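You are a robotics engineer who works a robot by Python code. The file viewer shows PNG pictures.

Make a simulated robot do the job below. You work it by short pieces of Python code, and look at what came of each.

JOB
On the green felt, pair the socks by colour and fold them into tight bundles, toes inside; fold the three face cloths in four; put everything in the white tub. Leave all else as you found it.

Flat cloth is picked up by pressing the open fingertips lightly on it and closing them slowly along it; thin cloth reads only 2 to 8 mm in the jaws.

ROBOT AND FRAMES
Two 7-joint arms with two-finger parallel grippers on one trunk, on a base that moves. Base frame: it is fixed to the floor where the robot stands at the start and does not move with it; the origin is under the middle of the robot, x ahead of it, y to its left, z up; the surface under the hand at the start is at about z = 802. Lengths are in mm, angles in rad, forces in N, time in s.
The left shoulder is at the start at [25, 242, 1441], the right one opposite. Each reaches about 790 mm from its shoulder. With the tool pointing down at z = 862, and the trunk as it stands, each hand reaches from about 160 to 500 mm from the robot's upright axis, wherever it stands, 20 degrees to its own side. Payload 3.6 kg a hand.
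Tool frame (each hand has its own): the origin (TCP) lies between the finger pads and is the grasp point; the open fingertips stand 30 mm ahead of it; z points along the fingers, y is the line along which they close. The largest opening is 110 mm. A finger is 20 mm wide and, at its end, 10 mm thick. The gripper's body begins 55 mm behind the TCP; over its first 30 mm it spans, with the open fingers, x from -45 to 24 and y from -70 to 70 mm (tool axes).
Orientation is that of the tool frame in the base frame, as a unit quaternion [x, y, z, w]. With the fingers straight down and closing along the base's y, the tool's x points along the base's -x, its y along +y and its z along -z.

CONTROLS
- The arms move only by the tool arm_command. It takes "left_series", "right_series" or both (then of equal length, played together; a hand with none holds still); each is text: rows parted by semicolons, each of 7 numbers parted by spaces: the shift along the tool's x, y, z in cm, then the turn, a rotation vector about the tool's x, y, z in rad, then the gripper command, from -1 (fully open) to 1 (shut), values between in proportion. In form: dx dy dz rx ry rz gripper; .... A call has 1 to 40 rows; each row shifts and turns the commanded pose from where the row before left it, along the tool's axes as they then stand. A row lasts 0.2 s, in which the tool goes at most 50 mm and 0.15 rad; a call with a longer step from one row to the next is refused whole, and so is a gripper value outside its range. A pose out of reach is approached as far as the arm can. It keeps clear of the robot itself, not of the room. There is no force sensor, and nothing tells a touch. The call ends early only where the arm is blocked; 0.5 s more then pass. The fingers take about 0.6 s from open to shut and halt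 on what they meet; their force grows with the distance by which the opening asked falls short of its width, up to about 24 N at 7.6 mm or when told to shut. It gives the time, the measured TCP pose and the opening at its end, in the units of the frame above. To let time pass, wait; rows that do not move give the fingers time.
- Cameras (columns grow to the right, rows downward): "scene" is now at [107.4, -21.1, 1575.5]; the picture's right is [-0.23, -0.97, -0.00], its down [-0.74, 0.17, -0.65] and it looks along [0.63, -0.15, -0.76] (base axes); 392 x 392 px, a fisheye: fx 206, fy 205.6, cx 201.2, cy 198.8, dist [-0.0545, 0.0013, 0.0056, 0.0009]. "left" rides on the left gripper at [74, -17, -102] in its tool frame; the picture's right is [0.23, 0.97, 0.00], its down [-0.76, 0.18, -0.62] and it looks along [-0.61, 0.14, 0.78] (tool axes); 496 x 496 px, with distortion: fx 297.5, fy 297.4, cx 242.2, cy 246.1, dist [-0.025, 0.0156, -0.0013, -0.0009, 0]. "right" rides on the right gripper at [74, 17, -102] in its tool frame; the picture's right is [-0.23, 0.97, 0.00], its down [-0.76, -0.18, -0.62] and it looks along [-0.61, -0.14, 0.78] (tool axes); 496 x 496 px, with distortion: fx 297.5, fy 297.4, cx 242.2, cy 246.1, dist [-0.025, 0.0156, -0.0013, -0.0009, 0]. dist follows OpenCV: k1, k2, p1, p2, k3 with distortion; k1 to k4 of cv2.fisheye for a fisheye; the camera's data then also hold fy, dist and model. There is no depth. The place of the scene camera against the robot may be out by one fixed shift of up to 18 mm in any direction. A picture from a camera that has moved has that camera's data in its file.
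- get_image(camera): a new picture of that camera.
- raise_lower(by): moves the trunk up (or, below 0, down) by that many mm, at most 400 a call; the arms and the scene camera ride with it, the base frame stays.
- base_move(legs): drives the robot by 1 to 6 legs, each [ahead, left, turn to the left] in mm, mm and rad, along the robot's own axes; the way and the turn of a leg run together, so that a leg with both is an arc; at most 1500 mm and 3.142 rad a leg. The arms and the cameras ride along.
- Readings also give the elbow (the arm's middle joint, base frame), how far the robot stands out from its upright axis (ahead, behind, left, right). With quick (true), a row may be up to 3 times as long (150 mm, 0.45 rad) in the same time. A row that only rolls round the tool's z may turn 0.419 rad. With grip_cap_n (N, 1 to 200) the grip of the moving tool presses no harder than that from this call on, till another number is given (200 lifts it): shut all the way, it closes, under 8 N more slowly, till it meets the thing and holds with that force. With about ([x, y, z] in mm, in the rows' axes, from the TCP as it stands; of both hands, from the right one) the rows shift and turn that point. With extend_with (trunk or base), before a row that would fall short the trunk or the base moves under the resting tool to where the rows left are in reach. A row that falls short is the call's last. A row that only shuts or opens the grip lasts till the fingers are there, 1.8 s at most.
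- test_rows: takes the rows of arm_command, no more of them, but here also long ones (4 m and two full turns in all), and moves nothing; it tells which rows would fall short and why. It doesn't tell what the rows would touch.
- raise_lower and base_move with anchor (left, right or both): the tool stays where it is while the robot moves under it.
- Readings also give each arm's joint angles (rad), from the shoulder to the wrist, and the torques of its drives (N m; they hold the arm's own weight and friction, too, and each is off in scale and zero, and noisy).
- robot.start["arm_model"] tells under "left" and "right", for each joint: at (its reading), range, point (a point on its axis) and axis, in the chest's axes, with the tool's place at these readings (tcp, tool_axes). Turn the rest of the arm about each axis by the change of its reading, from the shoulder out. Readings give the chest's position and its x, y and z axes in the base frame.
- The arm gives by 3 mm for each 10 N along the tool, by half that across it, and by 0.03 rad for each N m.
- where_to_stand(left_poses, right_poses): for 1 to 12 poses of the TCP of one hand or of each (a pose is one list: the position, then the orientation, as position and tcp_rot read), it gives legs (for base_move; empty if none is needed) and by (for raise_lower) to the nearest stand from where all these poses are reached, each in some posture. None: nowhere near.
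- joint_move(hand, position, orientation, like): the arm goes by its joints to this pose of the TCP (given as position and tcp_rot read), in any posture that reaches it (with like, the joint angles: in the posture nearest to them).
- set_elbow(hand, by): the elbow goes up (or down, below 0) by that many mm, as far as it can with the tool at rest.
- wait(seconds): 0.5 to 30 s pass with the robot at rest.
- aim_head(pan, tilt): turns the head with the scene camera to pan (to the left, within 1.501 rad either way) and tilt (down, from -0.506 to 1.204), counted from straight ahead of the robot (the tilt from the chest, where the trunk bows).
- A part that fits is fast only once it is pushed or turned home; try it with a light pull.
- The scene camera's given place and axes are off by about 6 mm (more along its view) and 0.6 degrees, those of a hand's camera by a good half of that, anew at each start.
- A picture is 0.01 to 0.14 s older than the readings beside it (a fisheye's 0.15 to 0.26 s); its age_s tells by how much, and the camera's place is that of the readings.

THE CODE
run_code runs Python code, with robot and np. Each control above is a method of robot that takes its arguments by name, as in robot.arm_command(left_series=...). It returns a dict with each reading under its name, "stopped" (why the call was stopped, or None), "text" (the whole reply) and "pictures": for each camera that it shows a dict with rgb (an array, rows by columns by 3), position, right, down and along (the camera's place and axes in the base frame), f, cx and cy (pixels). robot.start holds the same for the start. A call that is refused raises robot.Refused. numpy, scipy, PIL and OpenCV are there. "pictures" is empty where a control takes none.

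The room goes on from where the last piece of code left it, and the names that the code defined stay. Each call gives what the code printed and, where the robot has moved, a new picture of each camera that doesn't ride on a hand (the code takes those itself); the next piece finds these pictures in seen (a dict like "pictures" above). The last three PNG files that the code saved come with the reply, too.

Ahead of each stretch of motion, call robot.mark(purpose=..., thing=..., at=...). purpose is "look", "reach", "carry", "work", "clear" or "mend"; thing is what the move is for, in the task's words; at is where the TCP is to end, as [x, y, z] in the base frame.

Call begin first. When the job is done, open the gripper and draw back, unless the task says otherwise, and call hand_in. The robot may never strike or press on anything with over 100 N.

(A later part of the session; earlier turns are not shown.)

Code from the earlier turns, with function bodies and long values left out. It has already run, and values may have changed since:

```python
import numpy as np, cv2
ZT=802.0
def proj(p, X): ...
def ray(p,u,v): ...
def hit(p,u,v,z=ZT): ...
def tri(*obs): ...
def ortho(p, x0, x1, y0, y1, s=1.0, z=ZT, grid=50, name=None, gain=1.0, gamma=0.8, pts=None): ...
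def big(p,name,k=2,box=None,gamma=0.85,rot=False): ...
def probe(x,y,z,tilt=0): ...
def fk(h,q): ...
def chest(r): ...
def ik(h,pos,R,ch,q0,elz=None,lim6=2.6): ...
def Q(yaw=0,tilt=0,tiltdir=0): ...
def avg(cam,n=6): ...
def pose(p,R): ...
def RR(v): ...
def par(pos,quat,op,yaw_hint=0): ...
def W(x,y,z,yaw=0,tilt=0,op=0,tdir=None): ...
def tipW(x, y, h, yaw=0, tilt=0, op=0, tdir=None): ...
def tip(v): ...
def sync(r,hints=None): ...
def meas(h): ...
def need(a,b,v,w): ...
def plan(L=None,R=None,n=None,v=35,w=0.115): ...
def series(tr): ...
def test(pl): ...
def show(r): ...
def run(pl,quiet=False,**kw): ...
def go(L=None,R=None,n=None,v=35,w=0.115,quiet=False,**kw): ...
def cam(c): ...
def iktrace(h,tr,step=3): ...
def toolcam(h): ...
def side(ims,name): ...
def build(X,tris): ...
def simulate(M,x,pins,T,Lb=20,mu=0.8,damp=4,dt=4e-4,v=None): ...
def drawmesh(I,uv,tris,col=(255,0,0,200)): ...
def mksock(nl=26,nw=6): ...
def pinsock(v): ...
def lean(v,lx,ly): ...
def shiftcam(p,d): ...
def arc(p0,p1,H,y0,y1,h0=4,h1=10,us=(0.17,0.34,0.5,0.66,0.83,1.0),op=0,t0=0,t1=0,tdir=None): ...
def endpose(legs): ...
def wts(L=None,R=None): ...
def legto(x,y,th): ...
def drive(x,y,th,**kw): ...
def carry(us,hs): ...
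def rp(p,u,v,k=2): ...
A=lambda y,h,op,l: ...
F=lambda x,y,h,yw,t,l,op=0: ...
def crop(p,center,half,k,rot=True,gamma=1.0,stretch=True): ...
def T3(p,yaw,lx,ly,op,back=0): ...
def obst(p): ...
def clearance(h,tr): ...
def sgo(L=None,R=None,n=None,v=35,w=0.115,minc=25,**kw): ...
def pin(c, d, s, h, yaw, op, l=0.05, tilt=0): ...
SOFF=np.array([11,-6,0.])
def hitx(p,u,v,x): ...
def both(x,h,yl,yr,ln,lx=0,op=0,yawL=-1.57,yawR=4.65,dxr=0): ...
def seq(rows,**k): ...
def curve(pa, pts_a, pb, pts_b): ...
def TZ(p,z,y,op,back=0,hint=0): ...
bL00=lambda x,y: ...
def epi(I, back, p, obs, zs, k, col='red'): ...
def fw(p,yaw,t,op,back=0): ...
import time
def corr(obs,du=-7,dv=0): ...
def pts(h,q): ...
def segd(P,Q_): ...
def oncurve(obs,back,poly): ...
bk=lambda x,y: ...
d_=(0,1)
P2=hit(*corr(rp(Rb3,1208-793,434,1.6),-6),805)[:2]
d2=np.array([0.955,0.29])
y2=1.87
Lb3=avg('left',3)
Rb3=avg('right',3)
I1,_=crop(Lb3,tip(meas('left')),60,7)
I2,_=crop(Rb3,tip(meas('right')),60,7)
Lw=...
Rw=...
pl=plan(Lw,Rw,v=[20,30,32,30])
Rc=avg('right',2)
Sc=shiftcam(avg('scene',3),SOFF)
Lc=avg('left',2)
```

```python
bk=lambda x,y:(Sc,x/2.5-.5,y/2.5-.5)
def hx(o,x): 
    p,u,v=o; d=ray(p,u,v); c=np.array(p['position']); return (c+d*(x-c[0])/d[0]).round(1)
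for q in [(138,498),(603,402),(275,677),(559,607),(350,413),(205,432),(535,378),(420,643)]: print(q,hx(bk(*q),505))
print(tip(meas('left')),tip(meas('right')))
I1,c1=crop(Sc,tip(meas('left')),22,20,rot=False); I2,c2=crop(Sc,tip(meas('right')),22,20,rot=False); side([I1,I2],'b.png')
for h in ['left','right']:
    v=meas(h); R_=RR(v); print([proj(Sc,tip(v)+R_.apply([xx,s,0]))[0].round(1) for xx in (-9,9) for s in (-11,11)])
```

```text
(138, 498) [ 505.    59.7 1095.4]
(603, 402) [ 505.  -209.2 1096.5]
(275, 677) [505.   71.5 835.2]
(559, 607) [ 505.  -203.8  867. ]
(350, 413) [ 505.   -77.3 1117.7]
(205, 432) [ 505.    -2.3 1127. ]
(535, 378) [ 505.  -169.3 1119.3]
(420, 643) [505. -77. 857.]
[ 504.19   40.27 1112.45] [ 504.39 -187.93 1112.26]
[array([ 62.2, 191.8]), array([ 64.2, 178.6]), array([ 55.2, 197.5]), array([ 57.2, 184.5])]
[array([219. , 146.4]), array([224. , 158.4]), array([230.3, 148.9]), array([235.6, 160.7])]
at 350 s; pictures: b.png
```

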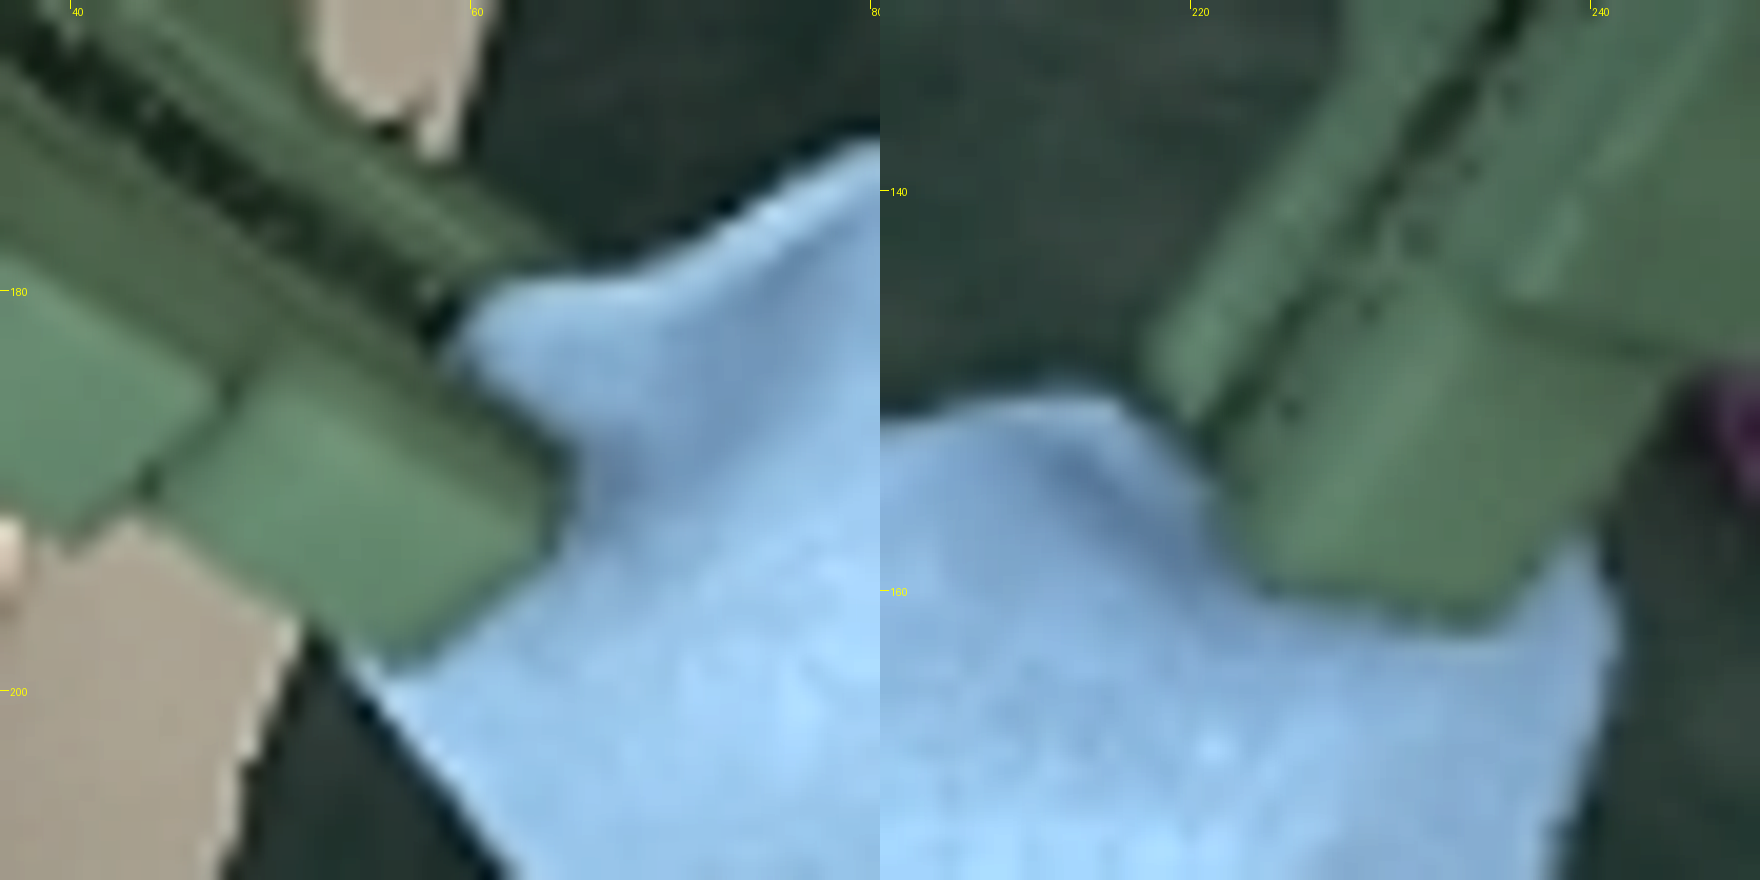

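```python
yl,yr=47,-186
robot.mark(purpose='work',thing='blue face cloth (lay lower half flat)',at=[683,-195,948])
Lw,Rw=seq([(468,288,yl,yr,0.4,0.12),(481,258,yl,yr,0.4,0.15),(542,237,yl,yr,0.38,0.1),(616,179,yl,yr,0.35,0.0),(682,118,yl,yr,0.32,-0.05)],yawR=1.57)
r=sgo(L=Lw,R=Rw,v=24)
Rc=avg('right',2); Sc=shiftcam(avg('scene',4),SOFF); Lc=avg('left',2)
side([big(Lc,None,1.6,rot=True),big(Rc,None,1.6,rot=True)],'a.png')
ortho(Sc,410,750,-270,130,s=2.5,z=805,name='b.png')
```

```text
16 rows: every row is in reach
left arm clearance (215, 16, array([ 481.,  314., 1120.]))
right arm clearance (224, 16, array([ 693., -255., 1129.]))
left meas [680.5   52.9  948.4   -1.58  -0.04  -0.32   3.8 ] err [-2.97 -3.53 -0.04 -0.01  0.01  0.  ] q [1.703, 0.602, -1.501, 1.449, 2.257, -1.66, -0.223] el [481.8, 314.7, 1123.1]
right meas [ 681.6  -198.5   948.7     1.57   -0.05    0.33    2.6 ] err [-1.87 -3.07  0.26  0.    0.    0.01] q [1.74, 0.511, -1.557, 1.361, -1.819, 1.634, 1.874] el [471.1, -450.4, 1131.6]
['clock: 354.7', "left joints allow a turn about the tool's z of: [3.316, -3.665]", "right joints allow a turn about the tool's z of: [1.571, -4.887]"] stopped None
at 355 s; pictures: scene, a.png, b.png
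```

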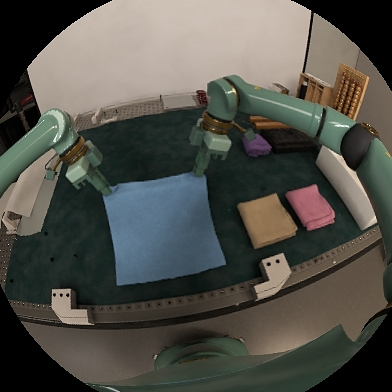

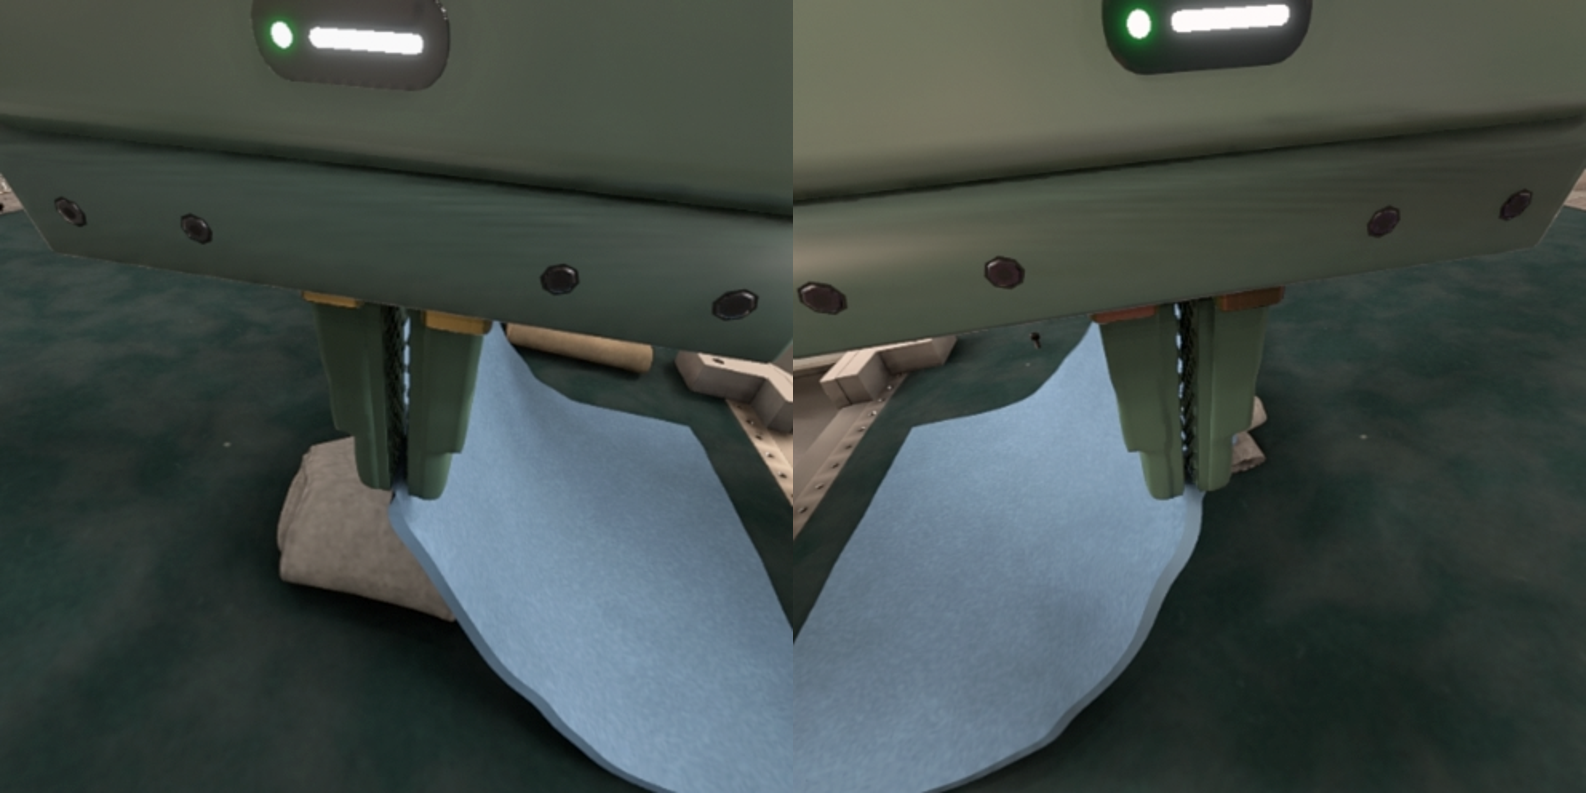

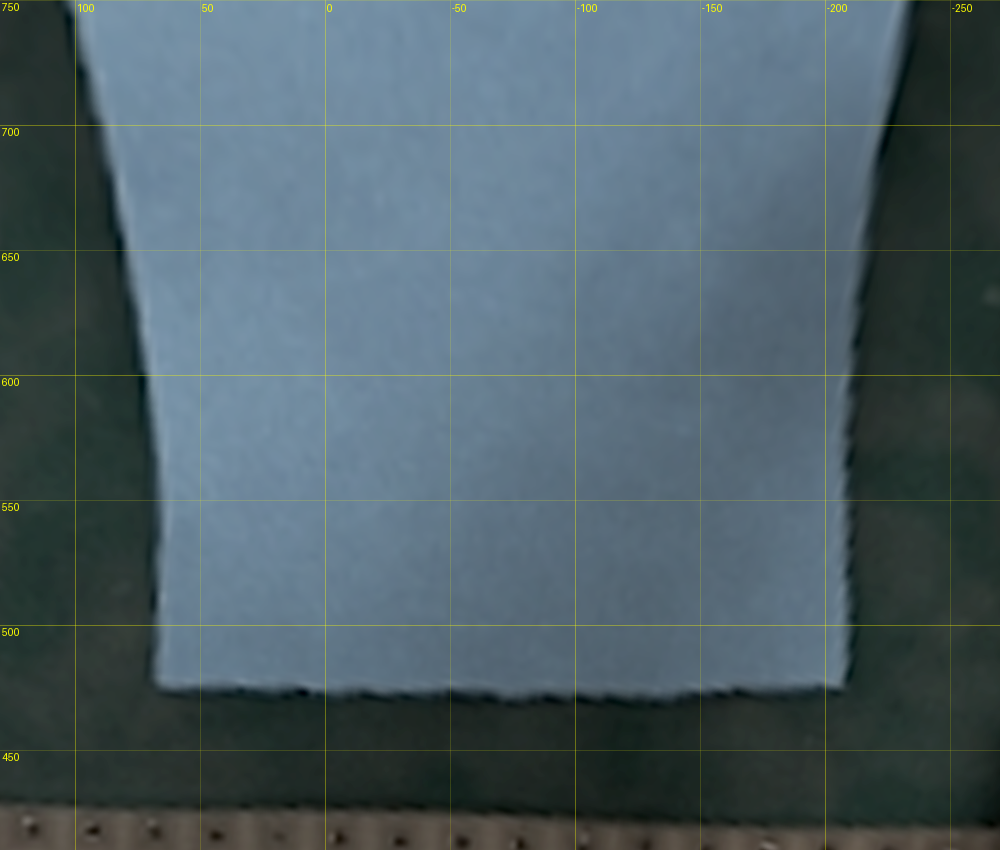

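```python
yl,yr=49,-186
robot.mark(purpose='work',thing='blue face cloth (first fold)',at=[482,-195,844])
Lw,Rw=seq([(632,124,yl,yr,0.3,0.05),(580,104,yl,yr,0.28,0.15),(534,64,yl,yr,0.26,0.27),(504,25,yl,yr,0.25,0.35),(495,15,yl,yr,0.25,0.36)],yawR=1.57,dxr=-3)
r=sgo(L=Lw,R=Rw,v=[26,26,24,20,10])
robot.mark(purpose='clear',thing='blue face cloth',at=[470,-205,915])
Lw,Rw=seq([(486,16,yl,yr,0.25,0.36,26),(475,40,yl+5,yr-5,0.25,0.3,34),(478,85,yl+12,yr-12,0.2,0.2,42)],yawR=1.57,dxr=-3)
r=sgo(L=Lw,R=Rw,v=[10,18,25],n=[3,2,2])
Rc=avg('right',2); Sc=shiftcam(avg('scene',4),SOFF); Lc=avg('left',2)
side([big(Lc,None,1.6,rot=True),big(Rc,None,1.6,rot=True)],'a.png')
ortho(Sc,420,680,-270,130,s=2.5,z=808,name='b.png')
```

```text
14 rows: every row is in reach
left arm clearance (111, 14, array([ 418.,  102., 1016.]))
right arm clearance (111, 14, array([ 415., -239., 1016.]))
left meas [483.    52.4  844.7   -1.57   0.36  -0.25   4.  ] err [-1.54 -3.86  0.54 -0.   -0.   -0.  ] q [1.414, 0.888, -1.742, 2.468, 1.129, -1.504, 0.597] el [413.6, 385.4, 1057.0]
right meas [ 481.7  -195.8   845.1     1.57    0.36    0.25    2.3 ] err [ 0.16 -2.54  0.94  0.   -0.   -0.  ] q [1.499, 0.805, -1.812, 2.431, -2.841, 1.461, 2.896] el [410.1, -527.5, 1069.1]
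['clock: 358.4', "left joints allow a turn about the tool's z of: [4.014, -2.618]", "right joints allow a turn about the tool's z of: [0.175, -6.283]"] stopped None
7 rows: left hand would fall short: row 4, 5 (row 4: joint 4 at its end (1 is at the shoulder); short by 5.0 mm and 0.0 rad; another posture of the arm reaches the last pose; with extend_with the robot looks for a place from which the rows are in reach)
Traceback (most recent call last):
  File "code150", line 8, in <module>
    r=sgo(L=Lw,R=Rw,v=[10,18,25],n=[3,2,2])
  File "code57", line 19, in sgo
    if 'every row is in reach' not in t: raise Exception('not run')
                                         ^^^^^^^^^^^^^^^^^^^^^^^^^^
Exception: not run
at 359 s; pictures: scene
```

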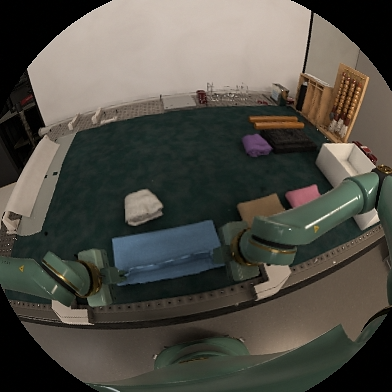

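```python
Lw,Rw=seq([(486,16,yl,yr,0.25,0.31,26),(475,40,yl+5,yr-5,0.23,0.18,34),(478,85,yl+12,yr-12,0.2,0.1,42)],yawR=1.57,dxr=-3)
r=sgo(L=Lw,R=Rw,v=[10,18,25],n=[3,2,2])
Rc=avg('right',2); Sc=shiftcam(avg('scene',4),SOFF); Lc=avg('left',2)
side([big(Lc,None,1.6,rot=True),big(Rc,None,1.6,rot=True)],'a.png')
ortho(Sc,420,680,-270,130,s=2.5,z=808,name='b.png')
```

```text
7 rows: every row is in reach
left arm clearance (111, 0, array([ 418.,  102., 1016.]))
right arm clearance (111, 0, array([ 415., -239., 1016.]))
left meas [472.5   64.2  915.7   -1.57   0.1   -0.2   42.  ] err [-2.52 -2.75 -0.55 -0.   -0.    0.  ] q [1.703, 0.899, -1.655, 2.442, 1.808, -1.571, 0.482] el [426.7, 390.3, 1117.9]
right meas [ 473.1  -206.6   918.6     1.57    0.1     0.2    41.5 ] err [ 1.08 -2.65  2.35  0.    0.    0.  ] q [1.705, 0.831, -1.644, 2.4, -2.244, 1.567, 2.67] el [416.3, -530.9, 1119.7]
['clock: 360.6', "left joints allow a turn about the tool's z of: [3.491, -2.443]", "right joints allow a turn about the tool's z of: [0.873, -6.109]"] stopped None
at 361 s; pictures: scene, a.png, b.png
```

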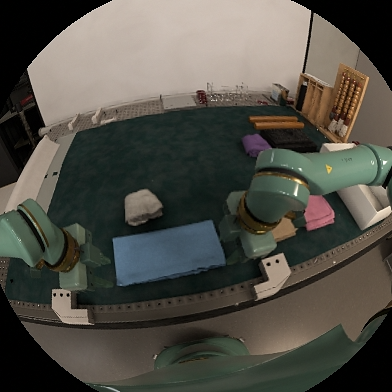

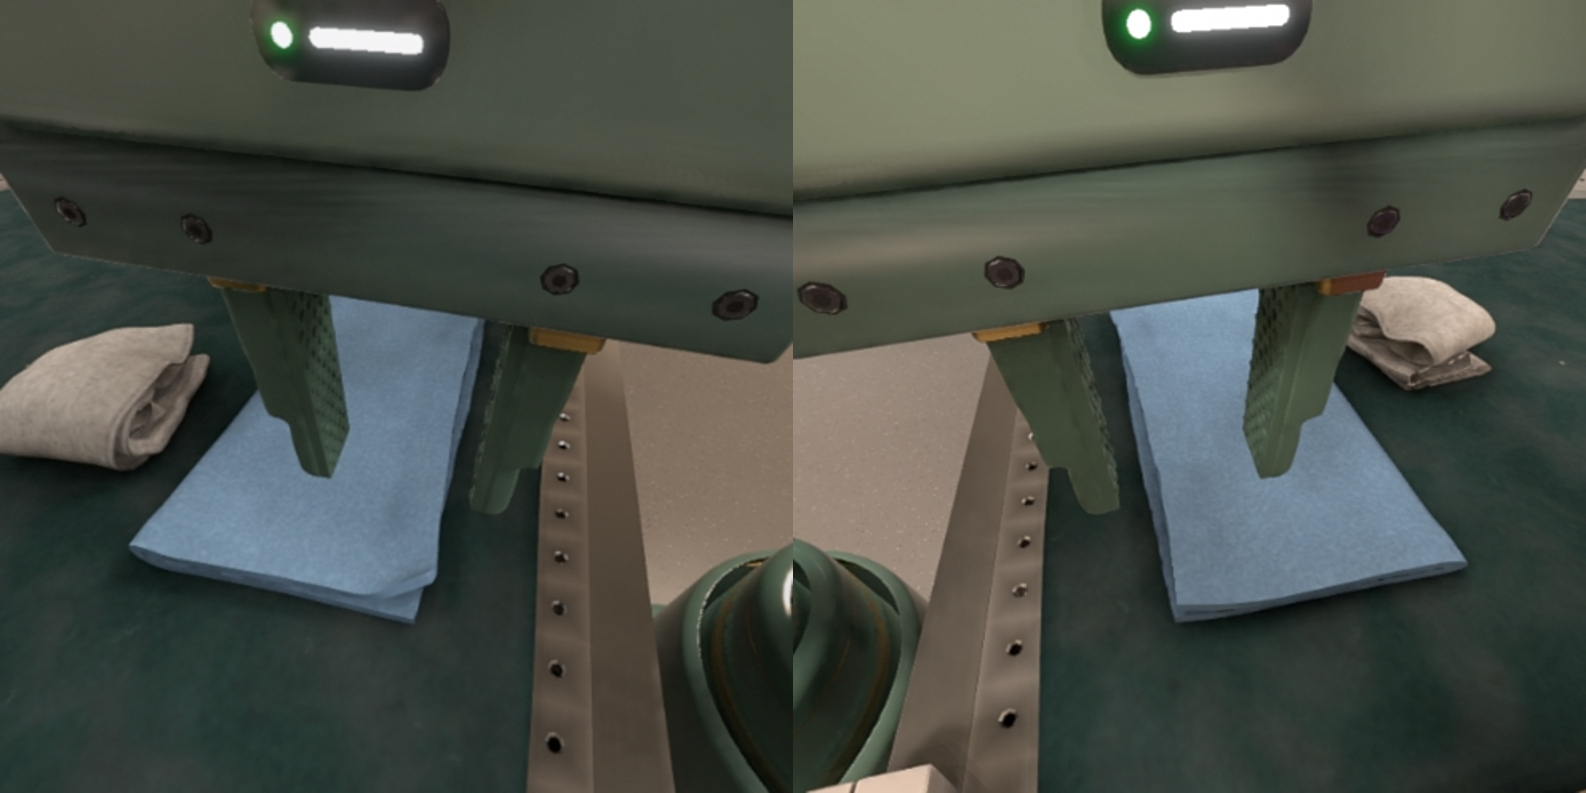

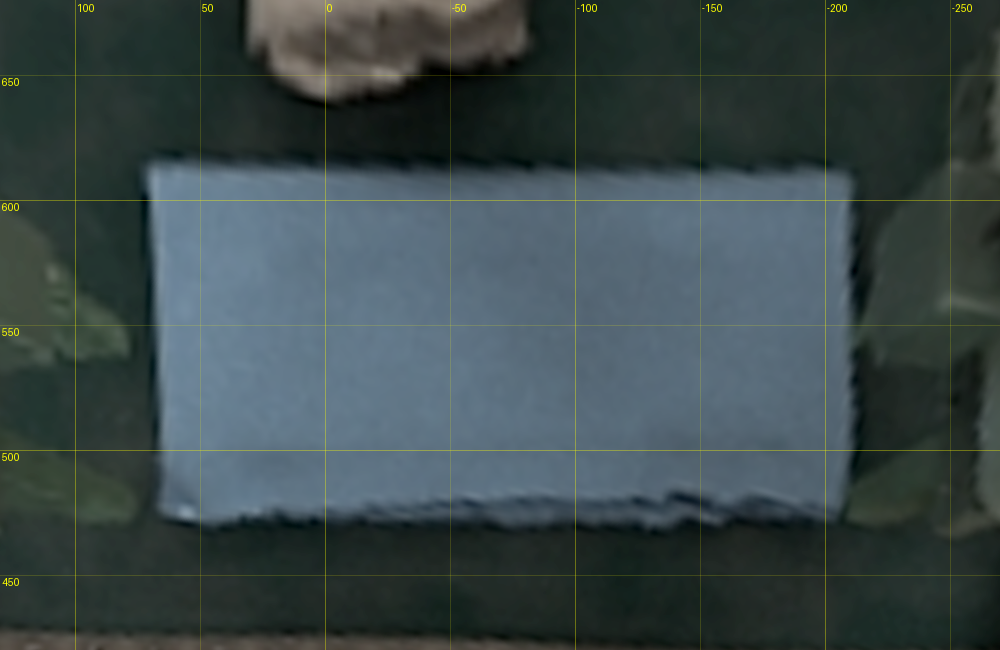

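```python
eL=[hit(*rp(Lc,*q,1.6),805).round(1) for q in [(130,548),(270,588),(415,621)]]; eR=[hit(*corr(rp(Rc,q[0]-793,q[1],1.6),-6),805).round(1) for q in [(1175,619),(1330,592),(1466,565)]]
print(eL,eR)
E=np.array([(eL[0][0]+eL[2][0])/2,eL[1][1]+1.5]); print(E); yw=3.14
robot.mark(purpose='reach',thing='blue face cloth (short edge, for the second fold)',at=[E[0],E[1]-16,833])
Rw=[tipW(505,-110,105,2.2,0,44),tipW(E[0]-4,E[1]-42,70,3.0,0,44),pin(E,d_,16,28,yw,44,l=0.08),pin(E,d_,16,1.5,yw,44,l=0.1)]
Lw=[T3((500,130,950),-1.5,0.1,-0.15,60),T3((570,215,975),-1.45,0.1,-0.1,90),T3((590,228,975),-1.45,0.1,-0.1,100),T3((595,230,975),-1.45,0.1,-0.1,104)]
r=sgo(L=Lw,R=Rw,v=[38,38,30,12],w=0.135)
print(tip(meas('right')))
r=sgo(R=[pin(E,d_,30,1.8,yw,0,l=0.09)],n=[5])
Rc=avg('right',2); Sc=shiftcam(avg('scene',4),SOFF); Lc=avg('left',3)
side([big(Lc,None,1.6,rot=True),big(Rc,None,1.6,rot=True)],'a.png')
I3,cs=crop(Sc,(545,30,820),40,10,rot=False); I3.save('b.png')
```

```text
[array([616.5,  60.8, 805. ]), array([539.3,  65.5, 805. ]), array([473.4,  66.4, 805. ])] [array([ 472.8, -206.2,  805. ]), array([ 543.1, -208.8,  805. ]), array([ 614.2, -210.1,  805. ])]
[544.95  67.  ]
17 rows: every row is in reach
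left arm clearance (197, 0, array([ 456.,  105., 1102.]))
right arm clearance (117, 17, array([ 545.,   73., 1022.]))
left meas [ 590.3   229.8  1005.1    -1.45    0.1    -0.1   103.7 ] err [-1.71 -3.19  0.4  -0.   -0.    0.  ] q [1.901, 1.171, -1.55, 1.972, 2.269, -1.881, -0.017] el [360.6, 440.9, 1158.8]
right meas [545.8   52.2  835.4    3.14  -0.    -0.1   43.7 ] err [ 0.85 -1.8   2.05  0.   -0.   -0.  ] q [1.726, -0.335, -1.936, 1.138, -1.937, 1.597, 0.962] el [478.1, -193.4, 1116.1]
['clock: 364.4', "left joints allow a turn about the tool's z of: [3.491, -3.142]", "right joints allow a turn about the tool's z of: [2.094, -4.014]"] stopped None
[545.74  49.14 805.56]
5 rows: every row is in reach
right arm clearance (117, 0, array([ 545.,   73., 1022.]))
left meas [ 591.4   230.8  1004.9    -1.45    0.1    -0.09  103.7 ] err [-0.61 -2.19  0.2  -0.   -0.    0.01] q [1.899, 1.171, -1.55, 1.972, 2.267, -1.88, -0.019] el [359.6, 443.0, 1157.5]
right meas [542.9   40.9  840.6    3.15   0.    -0.08   9.4 ] err [-2.05  1.2   6.92  0.01  0.    0.01] q [1.742, -0.271, -1.923, 1.239, -1.951, 1.573, 1.005] el [486.5, -215.0, 1120.9]
['clock: 365.9', "right joints allow a turn about the tool's z of: [2.094, -4.014]"] stopped None
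at 366 s; pictures: scene, a.png, b.png
```

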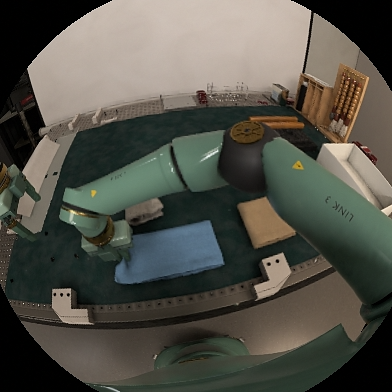

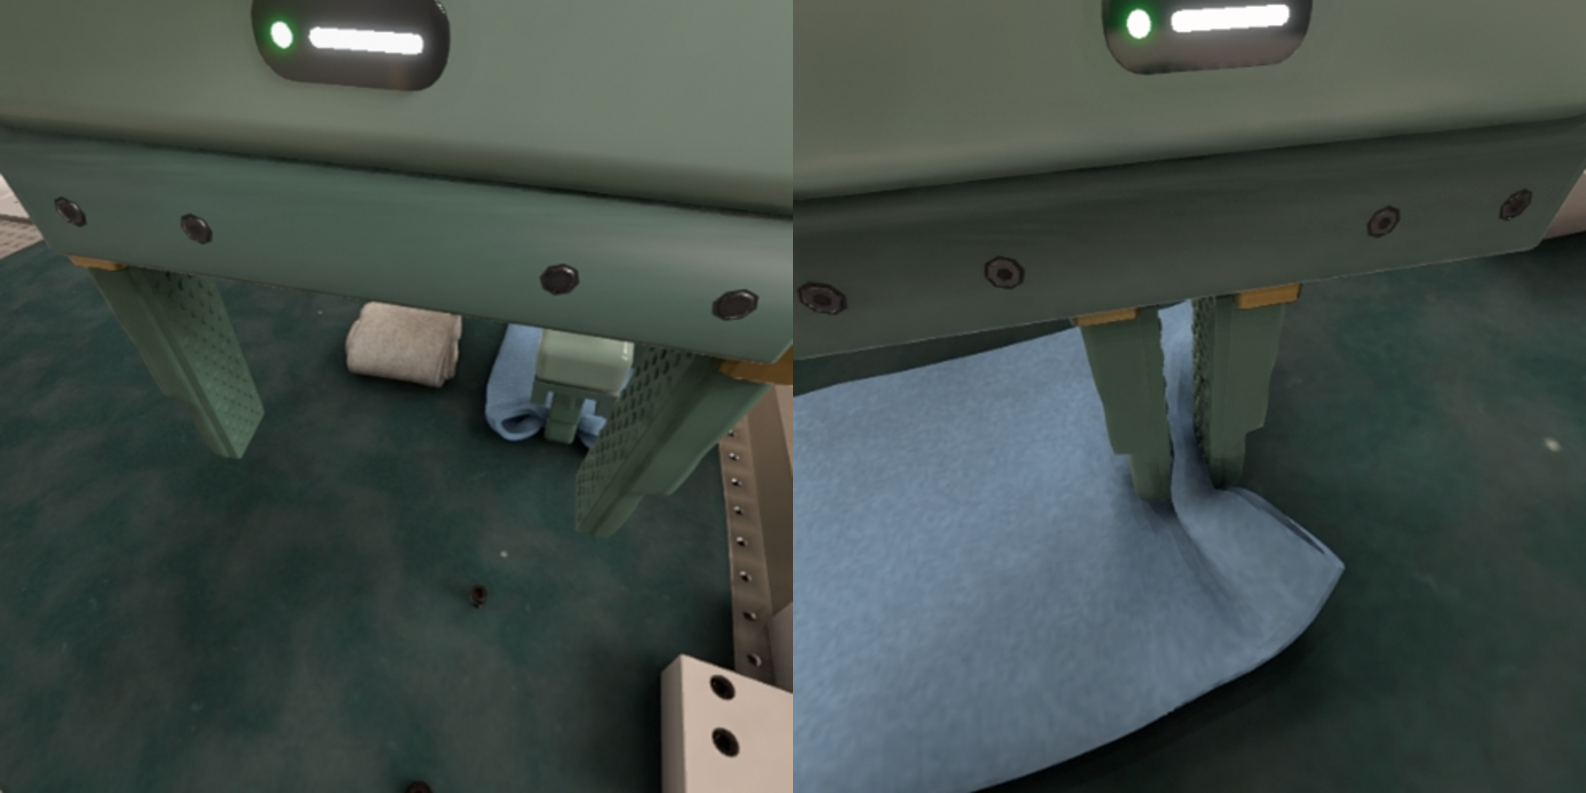

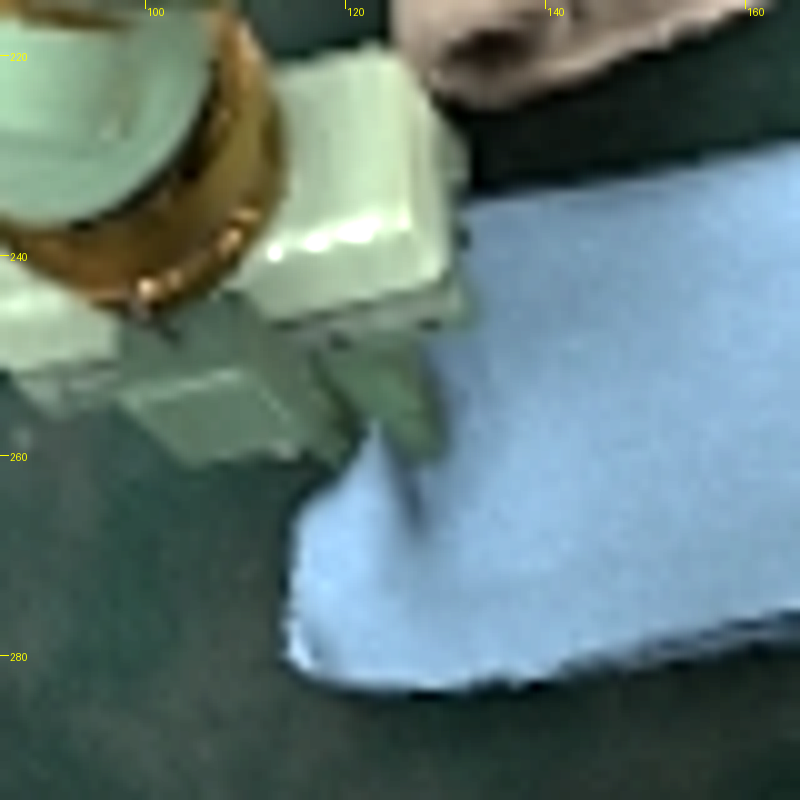

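```python
robot.mark(purpose='work',thing='blue face cloth (second fold)',at=[544,-185,851])
xb=544.
Rw=[T3((xb,y,ZT+h),3.14,0,ly,0) for y,h,ly in [(28,36,-0.1),(-7,72,-0.02)]]
r=sgo(R=Rw,v=[18,24])
Rc=avg('right',2); Sc=shiftcam(avg('scene',4),SOFF); Lc=avg('left',3)
I1,_=crop(Lc,(545,10,850),70,6); I3,cs=crop(Sc,(545,0,850),40,10,rot=False); side([I1,I3],'b.png')
```

```text
5 rows: every row is in reach
right arm clearance (118, 0, array([ 545.,   57., 1023.]))
left meas [ 591.1   231.5  1005.2    -1.45    0.1    -0.09  103.7 ] err [-0.91 -1.49  0.5  -0.   -0.    0.01] q [1.901, 1.171, -1.55, 1.972, 2.267, -1.88, -0.017] el [357.2, 436.8, 1158.9]
right meas [545.4   -7.8  905.     3.14  -0.    -0.02   8.7 ] err [ 1.4  -1.4   1.01  0.   -0.    0.  ] q [1.876, -0.04, -1.827, 1.536, -1.916, 1.59, 1.045] el [500.4, -280.8, 1164.2]
['clock: 367.4', "right joints allow a turn about the tool's z of: [2.443, -4.014]"] stopped None
at 368 s; pictures: scene, b.png
```

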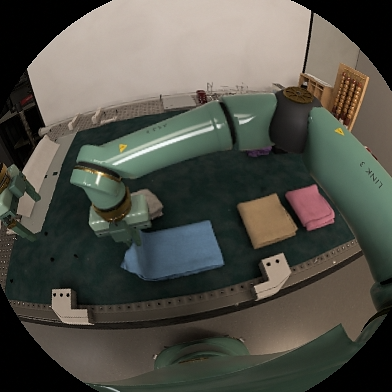

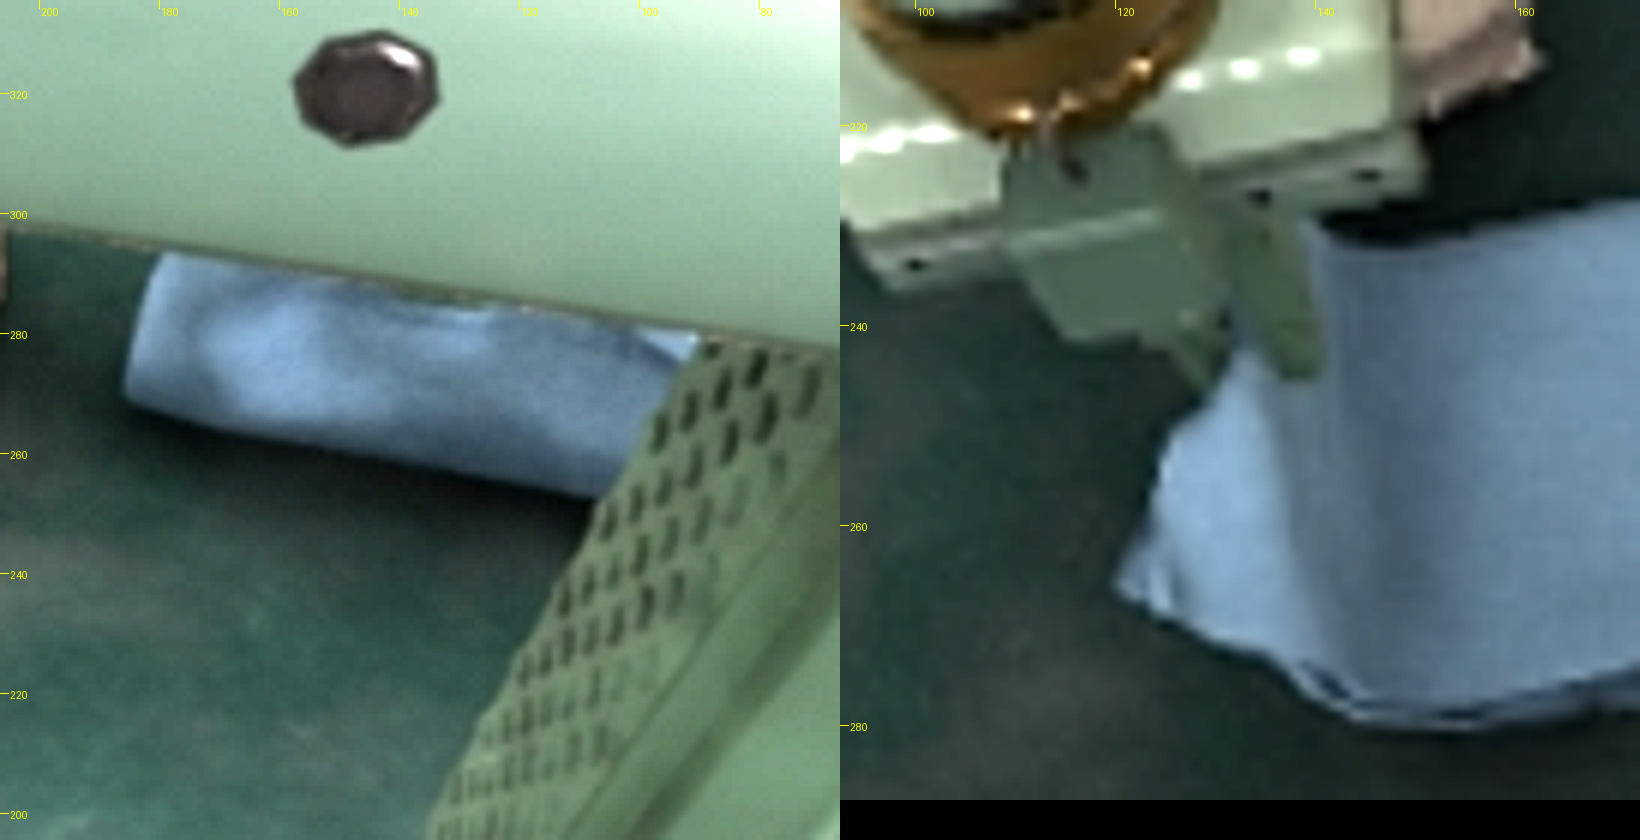

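```python
Rw=[T3((xb,y,ZT+h),3.14,0,ly,0) for y,h,ly in [(-67,90,0.12),(-126,72,0.27),(-162,40,0.38),(-176,22,0.42)]]
Lw=[T3(p,-1.5,0.1,-0.1,108) for p in [(625,200,972),(655,150,960),(680,95,945),(690,65,935)]]
r=sgo(L=Lw,R=Rw,v=[26,26,26,16])
robot.mark(purpose='clear',thing='blue face cloth',at=[544,-215,900])
Rw=[T3((xb,-182,ZT+22),3.14,0,0.42,14),T3((xb,-200,ZT+27),3.14,0,0.42,44),T3((xb,-217,ZT+48),3.14,0,0.38,46),T3((xb,-200,ZT+88),3.14,0,0.2,50)]
Lw=[T3(p,-1.55,0.1,-0.1,110) for p in [(692,58,932),(695,36,925),(697,20,918),(698,5,912)]]
r=sgo(L=Lw,R=Rw,v=[8,10,14,22],n=[1,3,2,2])
Rc=avg('right',2); Sc=shiftcam(avg('scene',4),SOFF); Lc=avg('left',3)
side([big(Lc,None,1.6,rot=True),big(Rc,None,1.6,rot=True)],'a.png')
I3,cs=crop(Sc,(610,-80,820),60,8,rot=False); I3.save('b.png')
```

```text
12 rows: every row is in reach
left arm clearance (235, 12, array([ 316.,  226., 1140.]))
right arm clearance (120, 12, array([ 544., -266., 1025.]))
left meas [685.5   66.7  965.7   -1.5    0.1   -0.09 106.8 ] err [-1.51 -1.29  1.    0.   -0.    0.01] q [1.813, 0.583, -1.588, 1.546, 2.117, -1.744, 0.031] el [483.7, 309.1, 1148.0]
right meas [ 544.3  -190.5   851.8     3.14   -0.      0.42    8.7 ] err [ 0.3  -2.27  0.41  0.   -0.    0.  ] q [1.616, 0.787, -1.766, 2.005, -1.927, 1.115, 0.852] el [420.5, -521.3, 1094.9]
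['clock: 370.8', "left joints allow a turn about the tool's z of: [3.491, -3.491]", "right joints allow a turn about the tool's z of: [2.269, -3.84]"] stopped None
9 rows: every row is in reach
left arm clearance (225, 9, array([ 676.,   27., 1130.]))
right arm clearance (120, 1, array([ 544., -272., 1025.]))
left meas [694.7    5.8  942.4   -1.55   0.1   -0.1  110.  ] err [-0.31 -2.19  0.7   0.   -0.    0.  ] q [1.761, 0.41, -1.588, 1.422, 2.053, -1.702, 0.012] el [504.9, 257.3, 1136.5]
right meas [ 542.8  -208.5   920.4     3.14    0.      0.2    49.8 ] err [-1.2  -2.54  1.   -0.    0.   -0.  ] q [1.874, 0.733, -1.803, 2.058, -1.922, 1.422, 0.866] el [434.2, -509.3, 1159.1]
['clock: 373.5', "left joints allow a turn about the tool's z of: [3.142, -3.491]", "right joints allow a turn about the tool's z of: [2.793, -3.84]"] stopped None
at 374 s; pictures: scene, a.png, b.png
```

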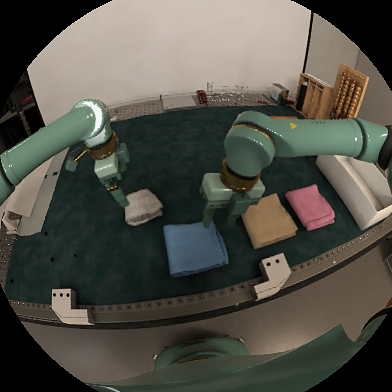

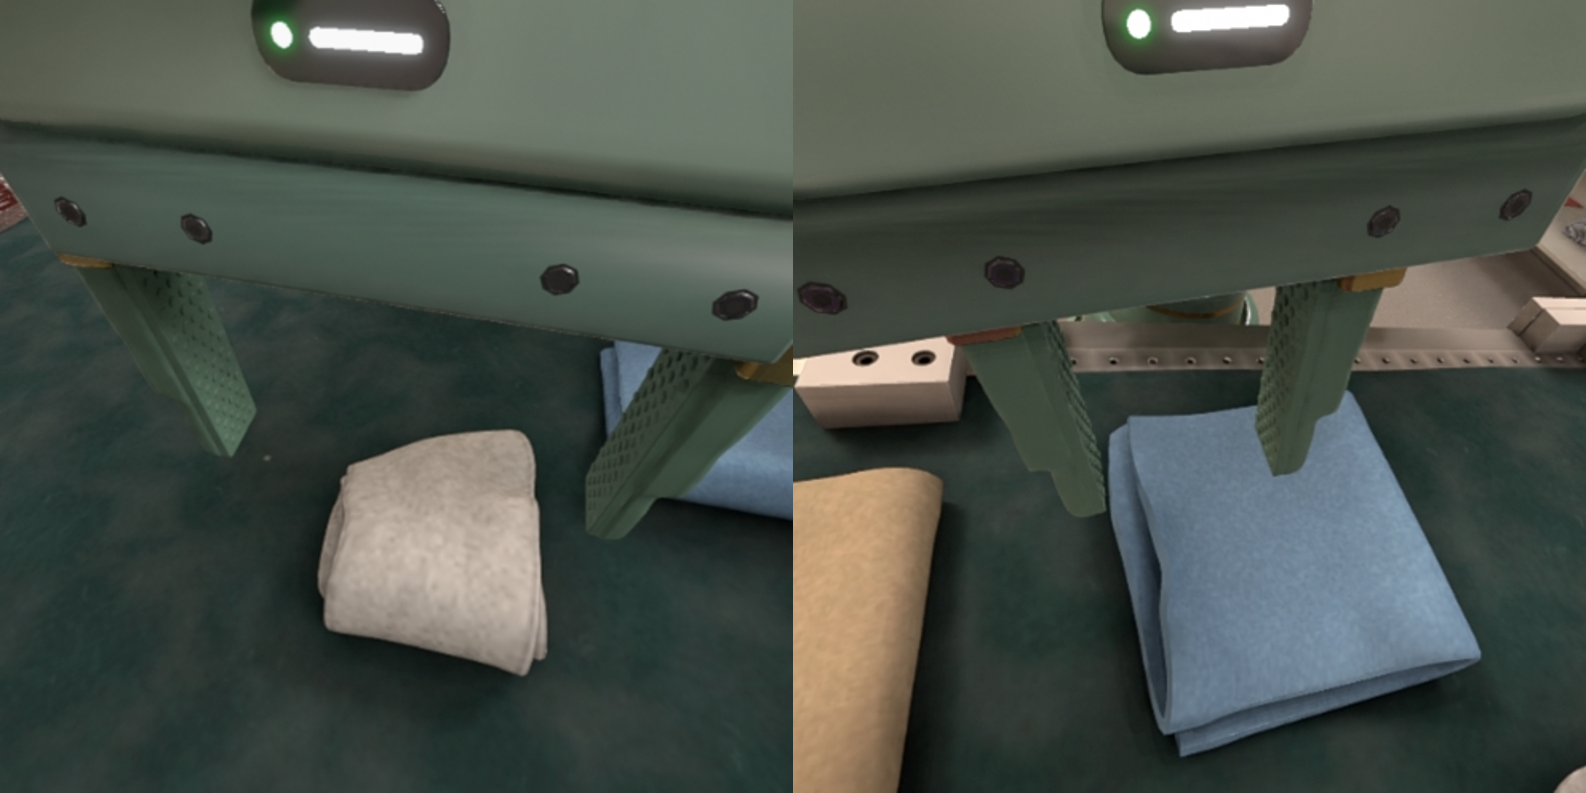

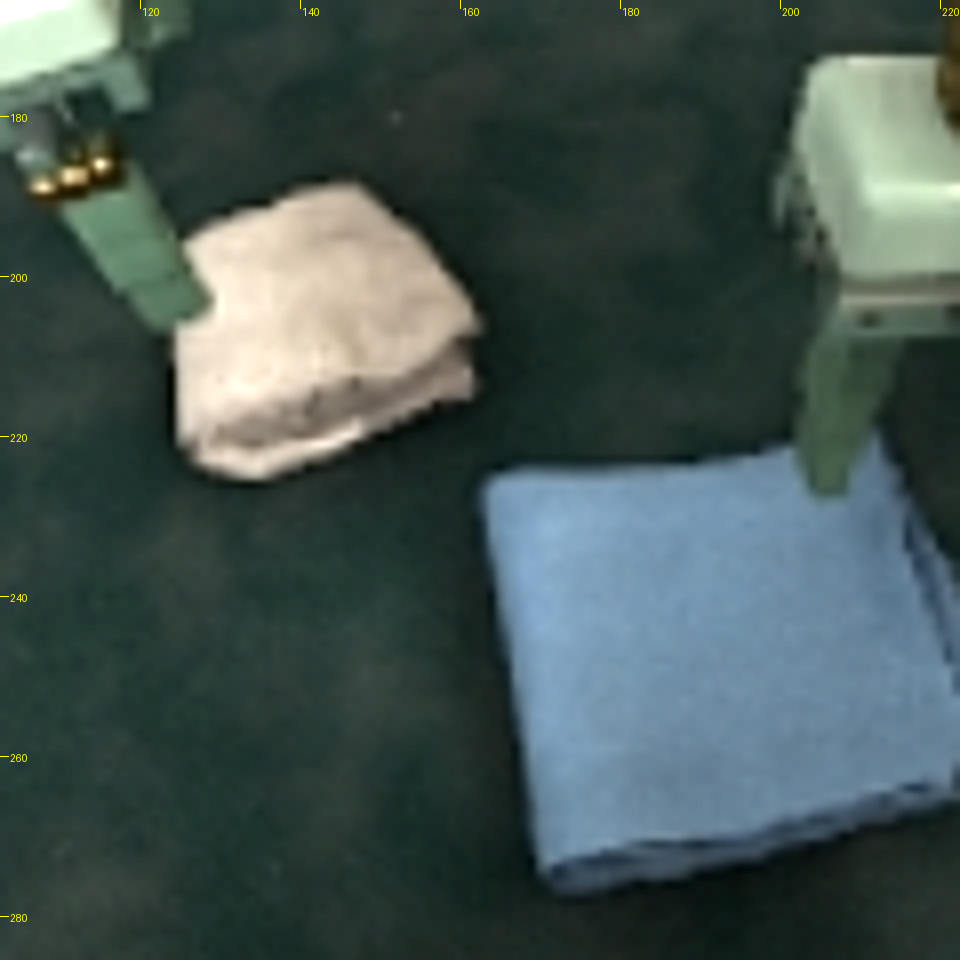

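```python
Lw_=avg('left',3); Rw_=avg('right',3); Sw=shiftcam(avg('scene',6),SOFF)
A_=ortho(Lw_,610,800,-130,70,s=4,z=825,grid=10); B_=ortho(Rw_,450,650,-240,-40,s=3.8,z=812,grid=10)
side([A_,B_],'a.png')
I1,c1=crop(Lw_,(700,-20,820),100,4.5); I3,cs=crop(Sw,(700,-20,820),26,17,rot=False); side([I1,I3],'b.png')
ortho(Sw,350,850,-1050,-600,s=2,z=900,name='c.png')
```

```text
at 374 s; pictures: a.png, b.png, c.png
```

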